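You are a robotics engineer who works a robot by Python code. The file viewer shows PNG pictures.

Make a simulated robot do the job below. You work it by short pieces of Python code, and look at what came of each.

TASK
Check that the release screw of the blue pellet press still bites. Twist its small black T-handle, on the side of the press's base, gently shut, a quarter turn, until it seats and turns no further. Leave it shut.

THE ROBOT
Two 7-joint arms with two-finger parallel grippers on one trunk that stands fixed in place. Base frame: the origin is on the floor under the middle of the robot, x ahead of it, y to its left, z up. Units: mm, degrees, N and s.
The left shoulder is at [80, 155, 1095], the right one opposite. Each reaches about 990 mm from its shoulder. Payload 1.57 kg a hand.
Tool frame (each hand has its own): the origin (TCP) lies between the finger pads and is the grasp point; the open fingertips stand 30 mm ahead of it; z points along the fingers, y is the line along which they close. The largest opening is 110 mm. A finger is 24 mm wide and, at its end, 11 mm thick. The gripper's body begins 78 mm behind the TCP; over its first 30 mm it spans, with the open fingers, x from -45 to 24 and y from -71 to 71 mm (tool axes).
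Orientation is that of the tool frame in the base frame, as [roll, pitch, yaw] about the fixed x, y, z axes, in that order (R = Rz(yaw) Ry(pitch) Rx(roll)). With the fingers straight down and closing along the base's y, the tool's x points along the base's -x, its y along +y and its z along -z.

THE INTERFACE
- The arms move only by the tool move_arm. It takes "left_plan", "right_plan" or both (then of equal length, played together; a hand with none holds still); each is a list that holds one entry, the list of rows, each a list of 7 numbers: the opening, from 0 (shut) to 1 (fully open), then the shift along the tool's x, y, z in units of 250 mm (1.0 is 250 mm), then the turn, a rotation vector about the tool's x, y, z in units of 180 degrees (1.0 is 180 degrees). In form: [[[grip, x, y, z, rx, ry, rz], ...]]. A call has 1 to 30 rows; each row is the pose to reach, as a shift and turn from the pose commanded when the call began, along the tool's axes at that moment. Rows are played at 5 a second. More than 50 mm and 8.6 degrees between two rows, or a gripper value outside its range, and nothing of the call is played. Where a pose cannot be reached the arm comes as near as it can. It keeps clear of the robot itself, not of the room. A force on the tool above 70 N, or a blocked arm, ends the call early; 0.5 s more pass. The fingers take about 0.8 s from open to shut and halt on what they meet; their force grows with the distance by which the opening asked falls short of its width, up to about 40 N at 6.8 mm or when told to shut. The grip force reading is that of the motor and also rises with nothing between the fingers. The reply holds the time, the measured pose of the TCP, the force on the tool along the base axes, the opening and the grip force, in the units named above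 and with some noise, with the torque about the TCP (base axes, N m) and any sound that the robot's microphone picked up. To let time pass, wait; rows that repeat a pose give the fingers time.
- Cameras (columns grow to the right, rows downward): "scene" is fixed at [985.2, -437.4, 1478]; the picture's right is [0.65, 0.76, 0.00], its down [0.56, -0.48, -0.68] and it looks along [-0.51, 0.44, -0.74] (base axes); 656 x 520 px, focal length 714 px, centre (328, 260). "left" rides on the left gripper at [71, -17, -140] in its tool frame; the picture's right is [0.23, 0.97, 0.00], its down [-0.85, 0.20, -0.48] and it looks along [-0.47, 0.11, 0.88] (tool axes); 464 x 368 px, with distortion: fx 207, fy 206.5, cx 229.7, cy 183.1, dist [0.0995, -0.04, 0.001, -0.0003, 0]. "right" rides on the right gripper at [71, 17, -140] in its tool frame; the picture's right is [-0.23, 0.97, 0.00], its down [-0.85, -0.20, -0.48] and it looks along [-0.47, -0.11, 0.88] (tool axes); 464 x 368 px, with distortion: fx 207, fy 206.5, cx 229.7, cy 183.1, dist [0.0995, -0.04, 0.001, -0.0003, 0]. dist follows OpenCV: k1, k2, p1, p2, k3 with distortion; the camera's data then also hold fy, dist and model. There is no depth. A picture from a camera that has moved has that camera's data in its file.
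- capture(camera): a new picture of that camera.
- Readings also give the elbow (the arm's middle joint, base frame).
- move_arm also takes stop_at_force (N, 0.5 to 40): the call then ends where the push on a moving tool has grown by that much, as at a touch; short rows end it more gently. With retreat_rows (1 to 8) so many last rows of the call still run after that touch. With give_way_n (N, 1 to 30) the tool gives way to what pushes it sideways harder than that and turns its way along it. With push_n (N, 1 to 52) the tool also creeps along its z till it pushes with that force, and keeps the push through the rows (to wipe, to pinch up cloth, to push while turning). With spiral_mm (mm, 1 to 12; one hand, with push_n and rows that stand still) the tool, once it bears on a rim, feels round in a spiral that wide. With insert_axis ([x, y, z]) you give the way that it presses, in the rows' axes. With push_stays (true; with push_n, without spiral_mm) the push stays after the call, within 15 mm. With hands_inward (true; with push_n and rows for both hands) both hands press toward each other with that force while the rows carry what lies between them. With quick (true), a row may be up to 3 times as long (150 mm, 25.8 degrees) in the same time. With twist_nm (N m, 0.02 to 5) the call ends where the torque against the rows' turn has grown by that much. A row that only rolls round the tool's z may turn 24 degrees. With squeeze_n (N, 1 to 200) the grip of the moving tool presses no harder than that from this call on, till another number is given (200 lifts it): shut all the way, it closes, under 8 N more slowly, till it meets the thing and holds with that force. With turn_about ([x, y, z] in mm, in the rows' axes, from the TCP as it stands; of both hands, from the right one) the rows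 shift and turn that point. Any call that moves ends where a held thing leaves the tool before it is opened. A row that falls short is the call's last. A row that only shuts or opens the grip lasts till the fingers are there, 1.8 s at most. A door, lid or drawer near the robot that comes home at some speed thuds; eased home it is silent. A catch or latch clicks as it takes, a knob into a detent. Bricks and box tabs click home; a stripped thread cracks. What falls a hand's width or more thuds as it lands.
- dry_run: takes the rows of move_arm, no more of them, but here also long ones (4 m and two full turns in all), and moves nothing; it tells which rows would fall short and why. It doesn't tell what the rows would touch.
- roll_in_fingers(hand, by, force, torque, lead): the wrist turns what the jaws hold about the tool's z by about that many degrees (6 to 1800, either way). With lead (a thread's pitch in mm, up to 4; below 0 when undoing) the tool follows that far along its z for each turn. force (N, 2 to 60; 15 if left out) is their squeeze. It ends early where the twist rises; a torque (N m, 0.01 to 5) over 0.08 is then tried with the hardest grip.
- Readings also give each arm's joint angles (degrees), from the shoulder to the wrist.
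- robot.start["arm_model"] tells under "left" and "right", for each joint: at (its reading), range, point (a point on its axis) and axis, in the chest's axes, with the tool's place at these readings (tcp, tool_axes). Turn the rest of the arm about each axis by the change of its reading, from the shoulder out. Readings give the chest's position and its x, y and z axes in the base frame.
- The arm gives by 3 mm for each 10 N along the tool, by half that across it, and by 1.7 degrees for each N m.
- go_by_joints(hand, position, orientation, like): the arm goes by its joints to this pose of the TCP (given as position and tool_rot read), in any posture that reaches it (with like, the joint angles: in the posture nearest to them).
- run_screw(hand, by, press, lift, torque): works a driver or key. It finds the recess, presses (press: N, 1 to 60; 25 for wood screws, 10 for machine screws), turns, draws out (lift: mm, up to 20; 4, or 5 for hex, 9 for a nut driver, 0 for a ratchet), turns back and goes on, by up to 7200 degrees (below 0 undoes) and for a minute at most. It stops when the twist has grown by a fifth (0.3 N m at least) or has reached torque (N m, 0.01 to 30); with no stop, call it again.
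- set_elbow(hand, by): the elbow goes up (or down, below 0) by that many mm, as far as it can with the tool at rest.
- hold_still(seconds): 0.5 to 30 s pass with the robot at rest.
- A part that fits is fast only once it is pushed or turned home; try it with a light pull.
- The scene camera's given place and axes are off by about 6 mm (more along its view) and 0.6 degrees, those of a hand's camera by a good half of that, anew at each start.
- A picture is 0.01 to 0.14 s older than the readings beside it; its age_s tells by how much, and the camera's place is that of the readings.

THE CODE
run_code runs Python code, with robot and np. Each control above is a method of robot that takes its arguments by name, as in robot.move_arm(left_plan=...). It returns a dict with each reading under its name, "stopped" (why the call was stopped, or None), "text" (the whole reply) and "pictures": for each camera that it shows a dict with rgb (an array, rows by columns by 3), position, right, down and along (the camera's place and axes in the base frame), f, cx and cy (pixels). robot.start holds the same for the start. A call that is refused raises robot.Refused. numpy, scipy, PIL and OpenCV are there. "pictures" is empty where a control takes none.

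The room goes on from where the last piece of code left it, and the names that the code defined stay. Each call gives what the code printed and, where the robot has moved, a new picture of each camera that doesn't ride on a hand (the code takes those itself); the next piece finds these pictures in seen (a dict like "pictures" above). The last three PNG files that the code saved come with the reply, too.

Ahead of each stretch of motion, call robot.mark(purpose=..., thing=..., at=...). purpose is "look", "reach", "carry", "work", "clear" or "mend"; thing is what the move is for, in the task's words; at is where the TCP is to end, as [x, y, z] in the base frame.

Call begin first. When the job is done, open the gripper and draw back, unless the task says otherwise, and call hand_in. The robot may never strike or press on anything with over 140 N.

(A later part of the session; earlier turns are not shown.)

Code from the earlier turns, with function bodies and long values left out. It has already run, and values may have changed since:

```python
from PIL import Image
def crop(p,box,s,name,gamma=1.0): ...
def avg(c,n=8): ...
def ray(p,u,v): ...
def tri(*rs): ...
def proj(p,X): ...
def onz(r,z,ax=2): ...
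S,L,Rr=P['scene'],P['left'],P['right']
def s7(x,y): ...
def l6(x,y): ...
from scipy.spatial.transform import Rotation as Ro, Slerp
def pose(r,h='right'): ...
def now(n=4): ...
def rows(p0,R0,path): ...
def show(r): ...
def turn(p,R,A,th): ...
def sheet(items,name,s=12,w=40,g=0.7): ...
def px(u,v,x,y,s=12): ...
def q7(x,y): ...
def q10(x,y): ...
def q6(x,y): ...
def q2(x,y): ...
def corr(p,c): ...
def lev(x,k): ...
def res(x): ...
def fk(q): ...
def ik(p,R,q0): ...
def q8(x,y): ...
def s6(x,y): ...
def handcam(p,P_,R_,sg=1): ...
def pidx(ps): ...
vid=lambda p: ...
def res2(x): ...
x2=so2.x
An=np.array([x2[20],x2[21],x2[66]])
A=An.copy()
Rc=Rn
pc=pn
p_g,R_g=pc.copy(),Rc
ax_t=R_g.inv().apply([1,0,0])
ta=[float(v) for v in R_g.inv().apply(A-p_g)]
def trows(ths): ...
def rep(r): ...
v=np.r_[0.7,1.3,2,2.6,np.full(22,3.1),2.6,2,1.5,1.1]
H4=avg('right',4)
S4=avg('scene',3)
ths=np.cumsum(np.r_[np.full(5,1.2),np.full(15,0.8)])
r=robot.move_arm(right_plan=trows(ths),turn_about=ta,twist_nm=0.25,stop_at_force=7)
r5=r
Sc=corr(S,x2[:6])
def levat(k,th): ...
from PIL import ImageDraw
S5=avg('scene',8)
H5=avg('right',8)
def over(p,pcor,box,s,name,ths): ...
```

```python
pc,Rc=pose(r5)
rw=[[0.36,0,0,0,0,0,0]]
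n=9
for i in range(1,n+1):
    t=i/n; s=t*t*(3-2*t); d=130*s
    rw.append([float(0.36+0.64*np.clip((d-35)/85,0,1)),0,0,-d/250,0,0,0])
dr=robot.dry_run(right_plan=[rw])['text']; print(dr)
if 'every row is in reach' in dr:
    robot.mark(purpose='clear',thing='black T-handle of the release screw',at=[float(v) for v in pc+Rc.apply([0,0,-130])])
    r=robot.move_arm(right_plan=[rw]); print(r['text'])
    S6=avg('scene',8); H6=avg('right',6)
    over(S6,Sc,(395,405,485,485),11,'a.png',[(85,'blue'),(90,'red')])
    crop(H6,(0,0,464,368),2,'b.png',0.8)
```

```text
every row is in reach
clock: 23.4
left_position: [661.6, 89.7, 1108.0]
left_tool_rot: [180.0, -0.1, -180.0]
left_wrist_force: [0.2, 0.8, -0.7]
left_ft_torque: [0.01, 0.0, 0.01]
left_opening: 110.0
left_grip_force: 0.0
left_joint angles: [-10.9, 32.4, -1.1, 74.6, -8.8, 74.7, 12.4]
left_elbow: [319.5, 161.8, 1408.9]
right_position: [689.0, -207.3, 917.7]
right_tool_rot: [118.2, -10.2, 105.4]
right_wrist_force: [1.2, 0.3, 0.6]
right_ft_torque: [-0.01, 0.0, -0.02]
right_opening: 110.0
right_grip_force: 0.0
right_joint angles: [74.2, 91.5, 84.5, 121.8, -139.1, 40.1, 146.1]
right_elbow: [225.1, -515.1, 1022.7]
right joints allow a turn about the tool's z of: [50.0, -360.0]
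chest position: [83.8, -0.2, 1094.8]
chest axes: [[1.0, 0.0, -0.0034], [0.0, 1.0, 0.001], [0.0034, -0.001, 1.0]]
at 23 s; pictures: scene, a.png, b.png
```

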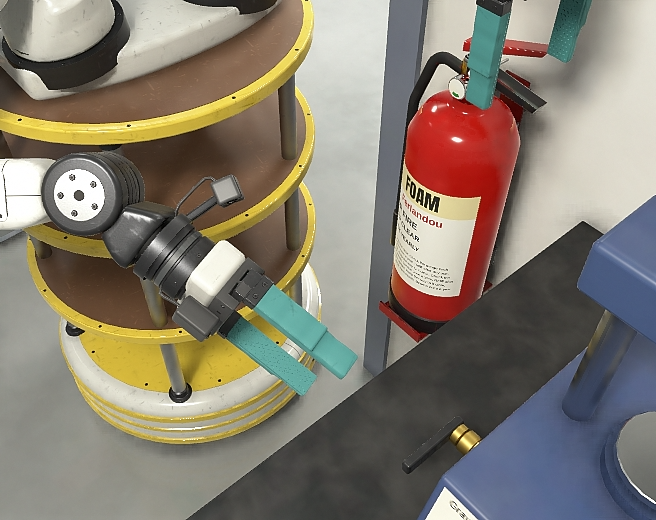

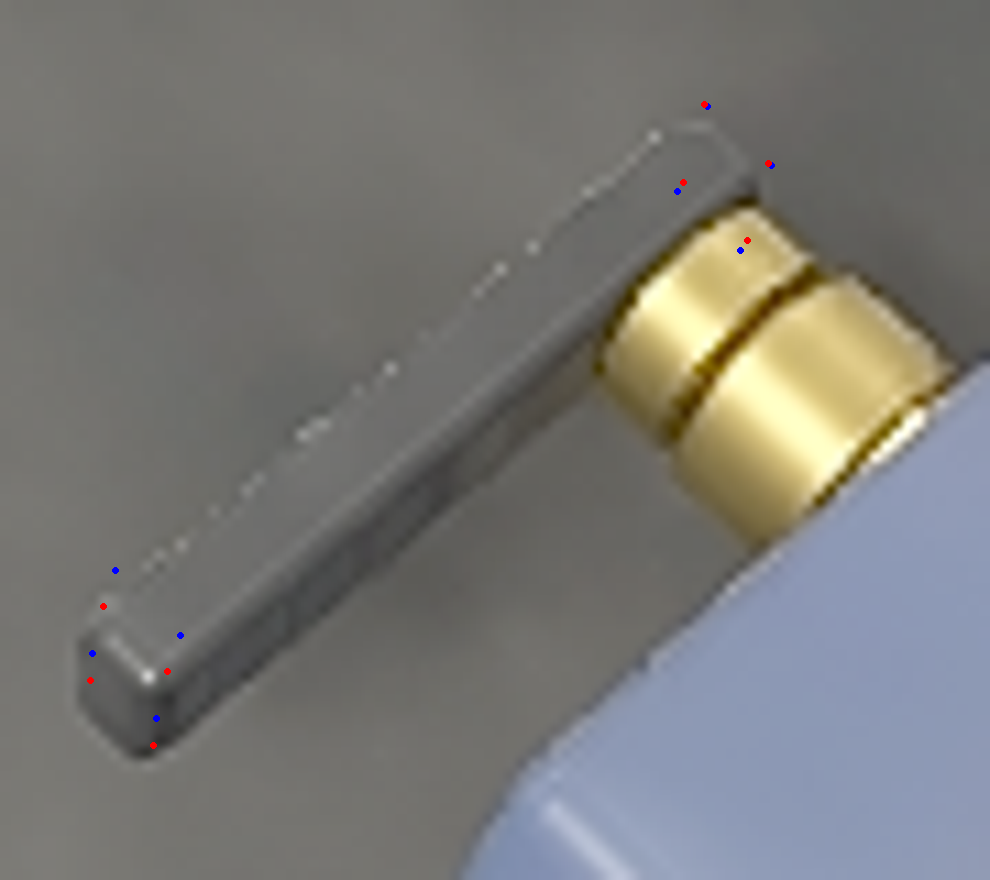

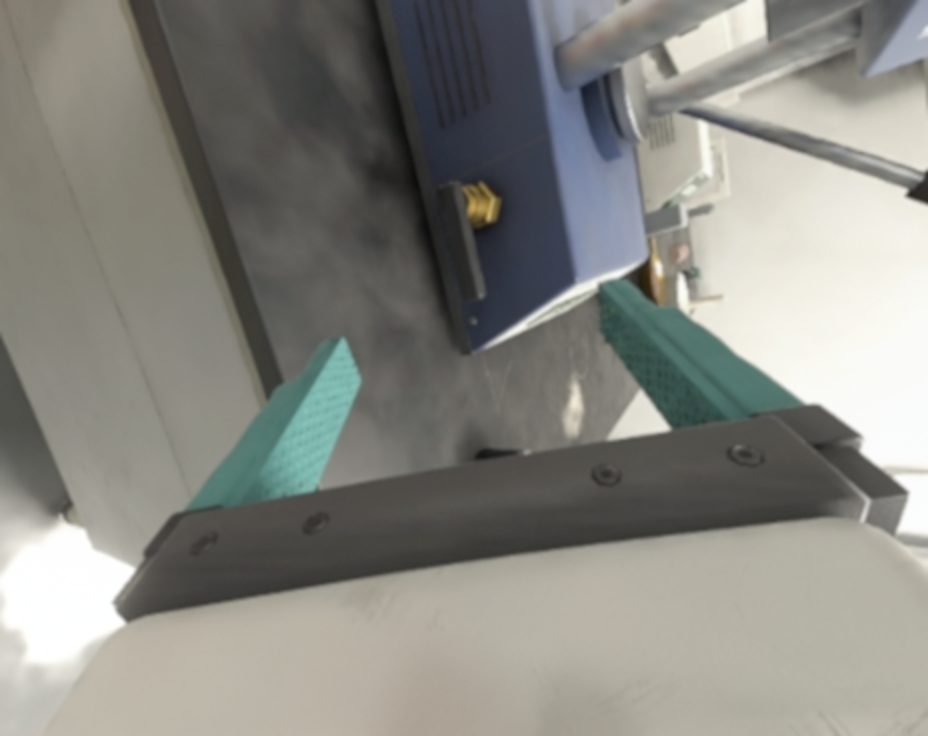

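Request:
hand_in()

```text
Handed in.
```

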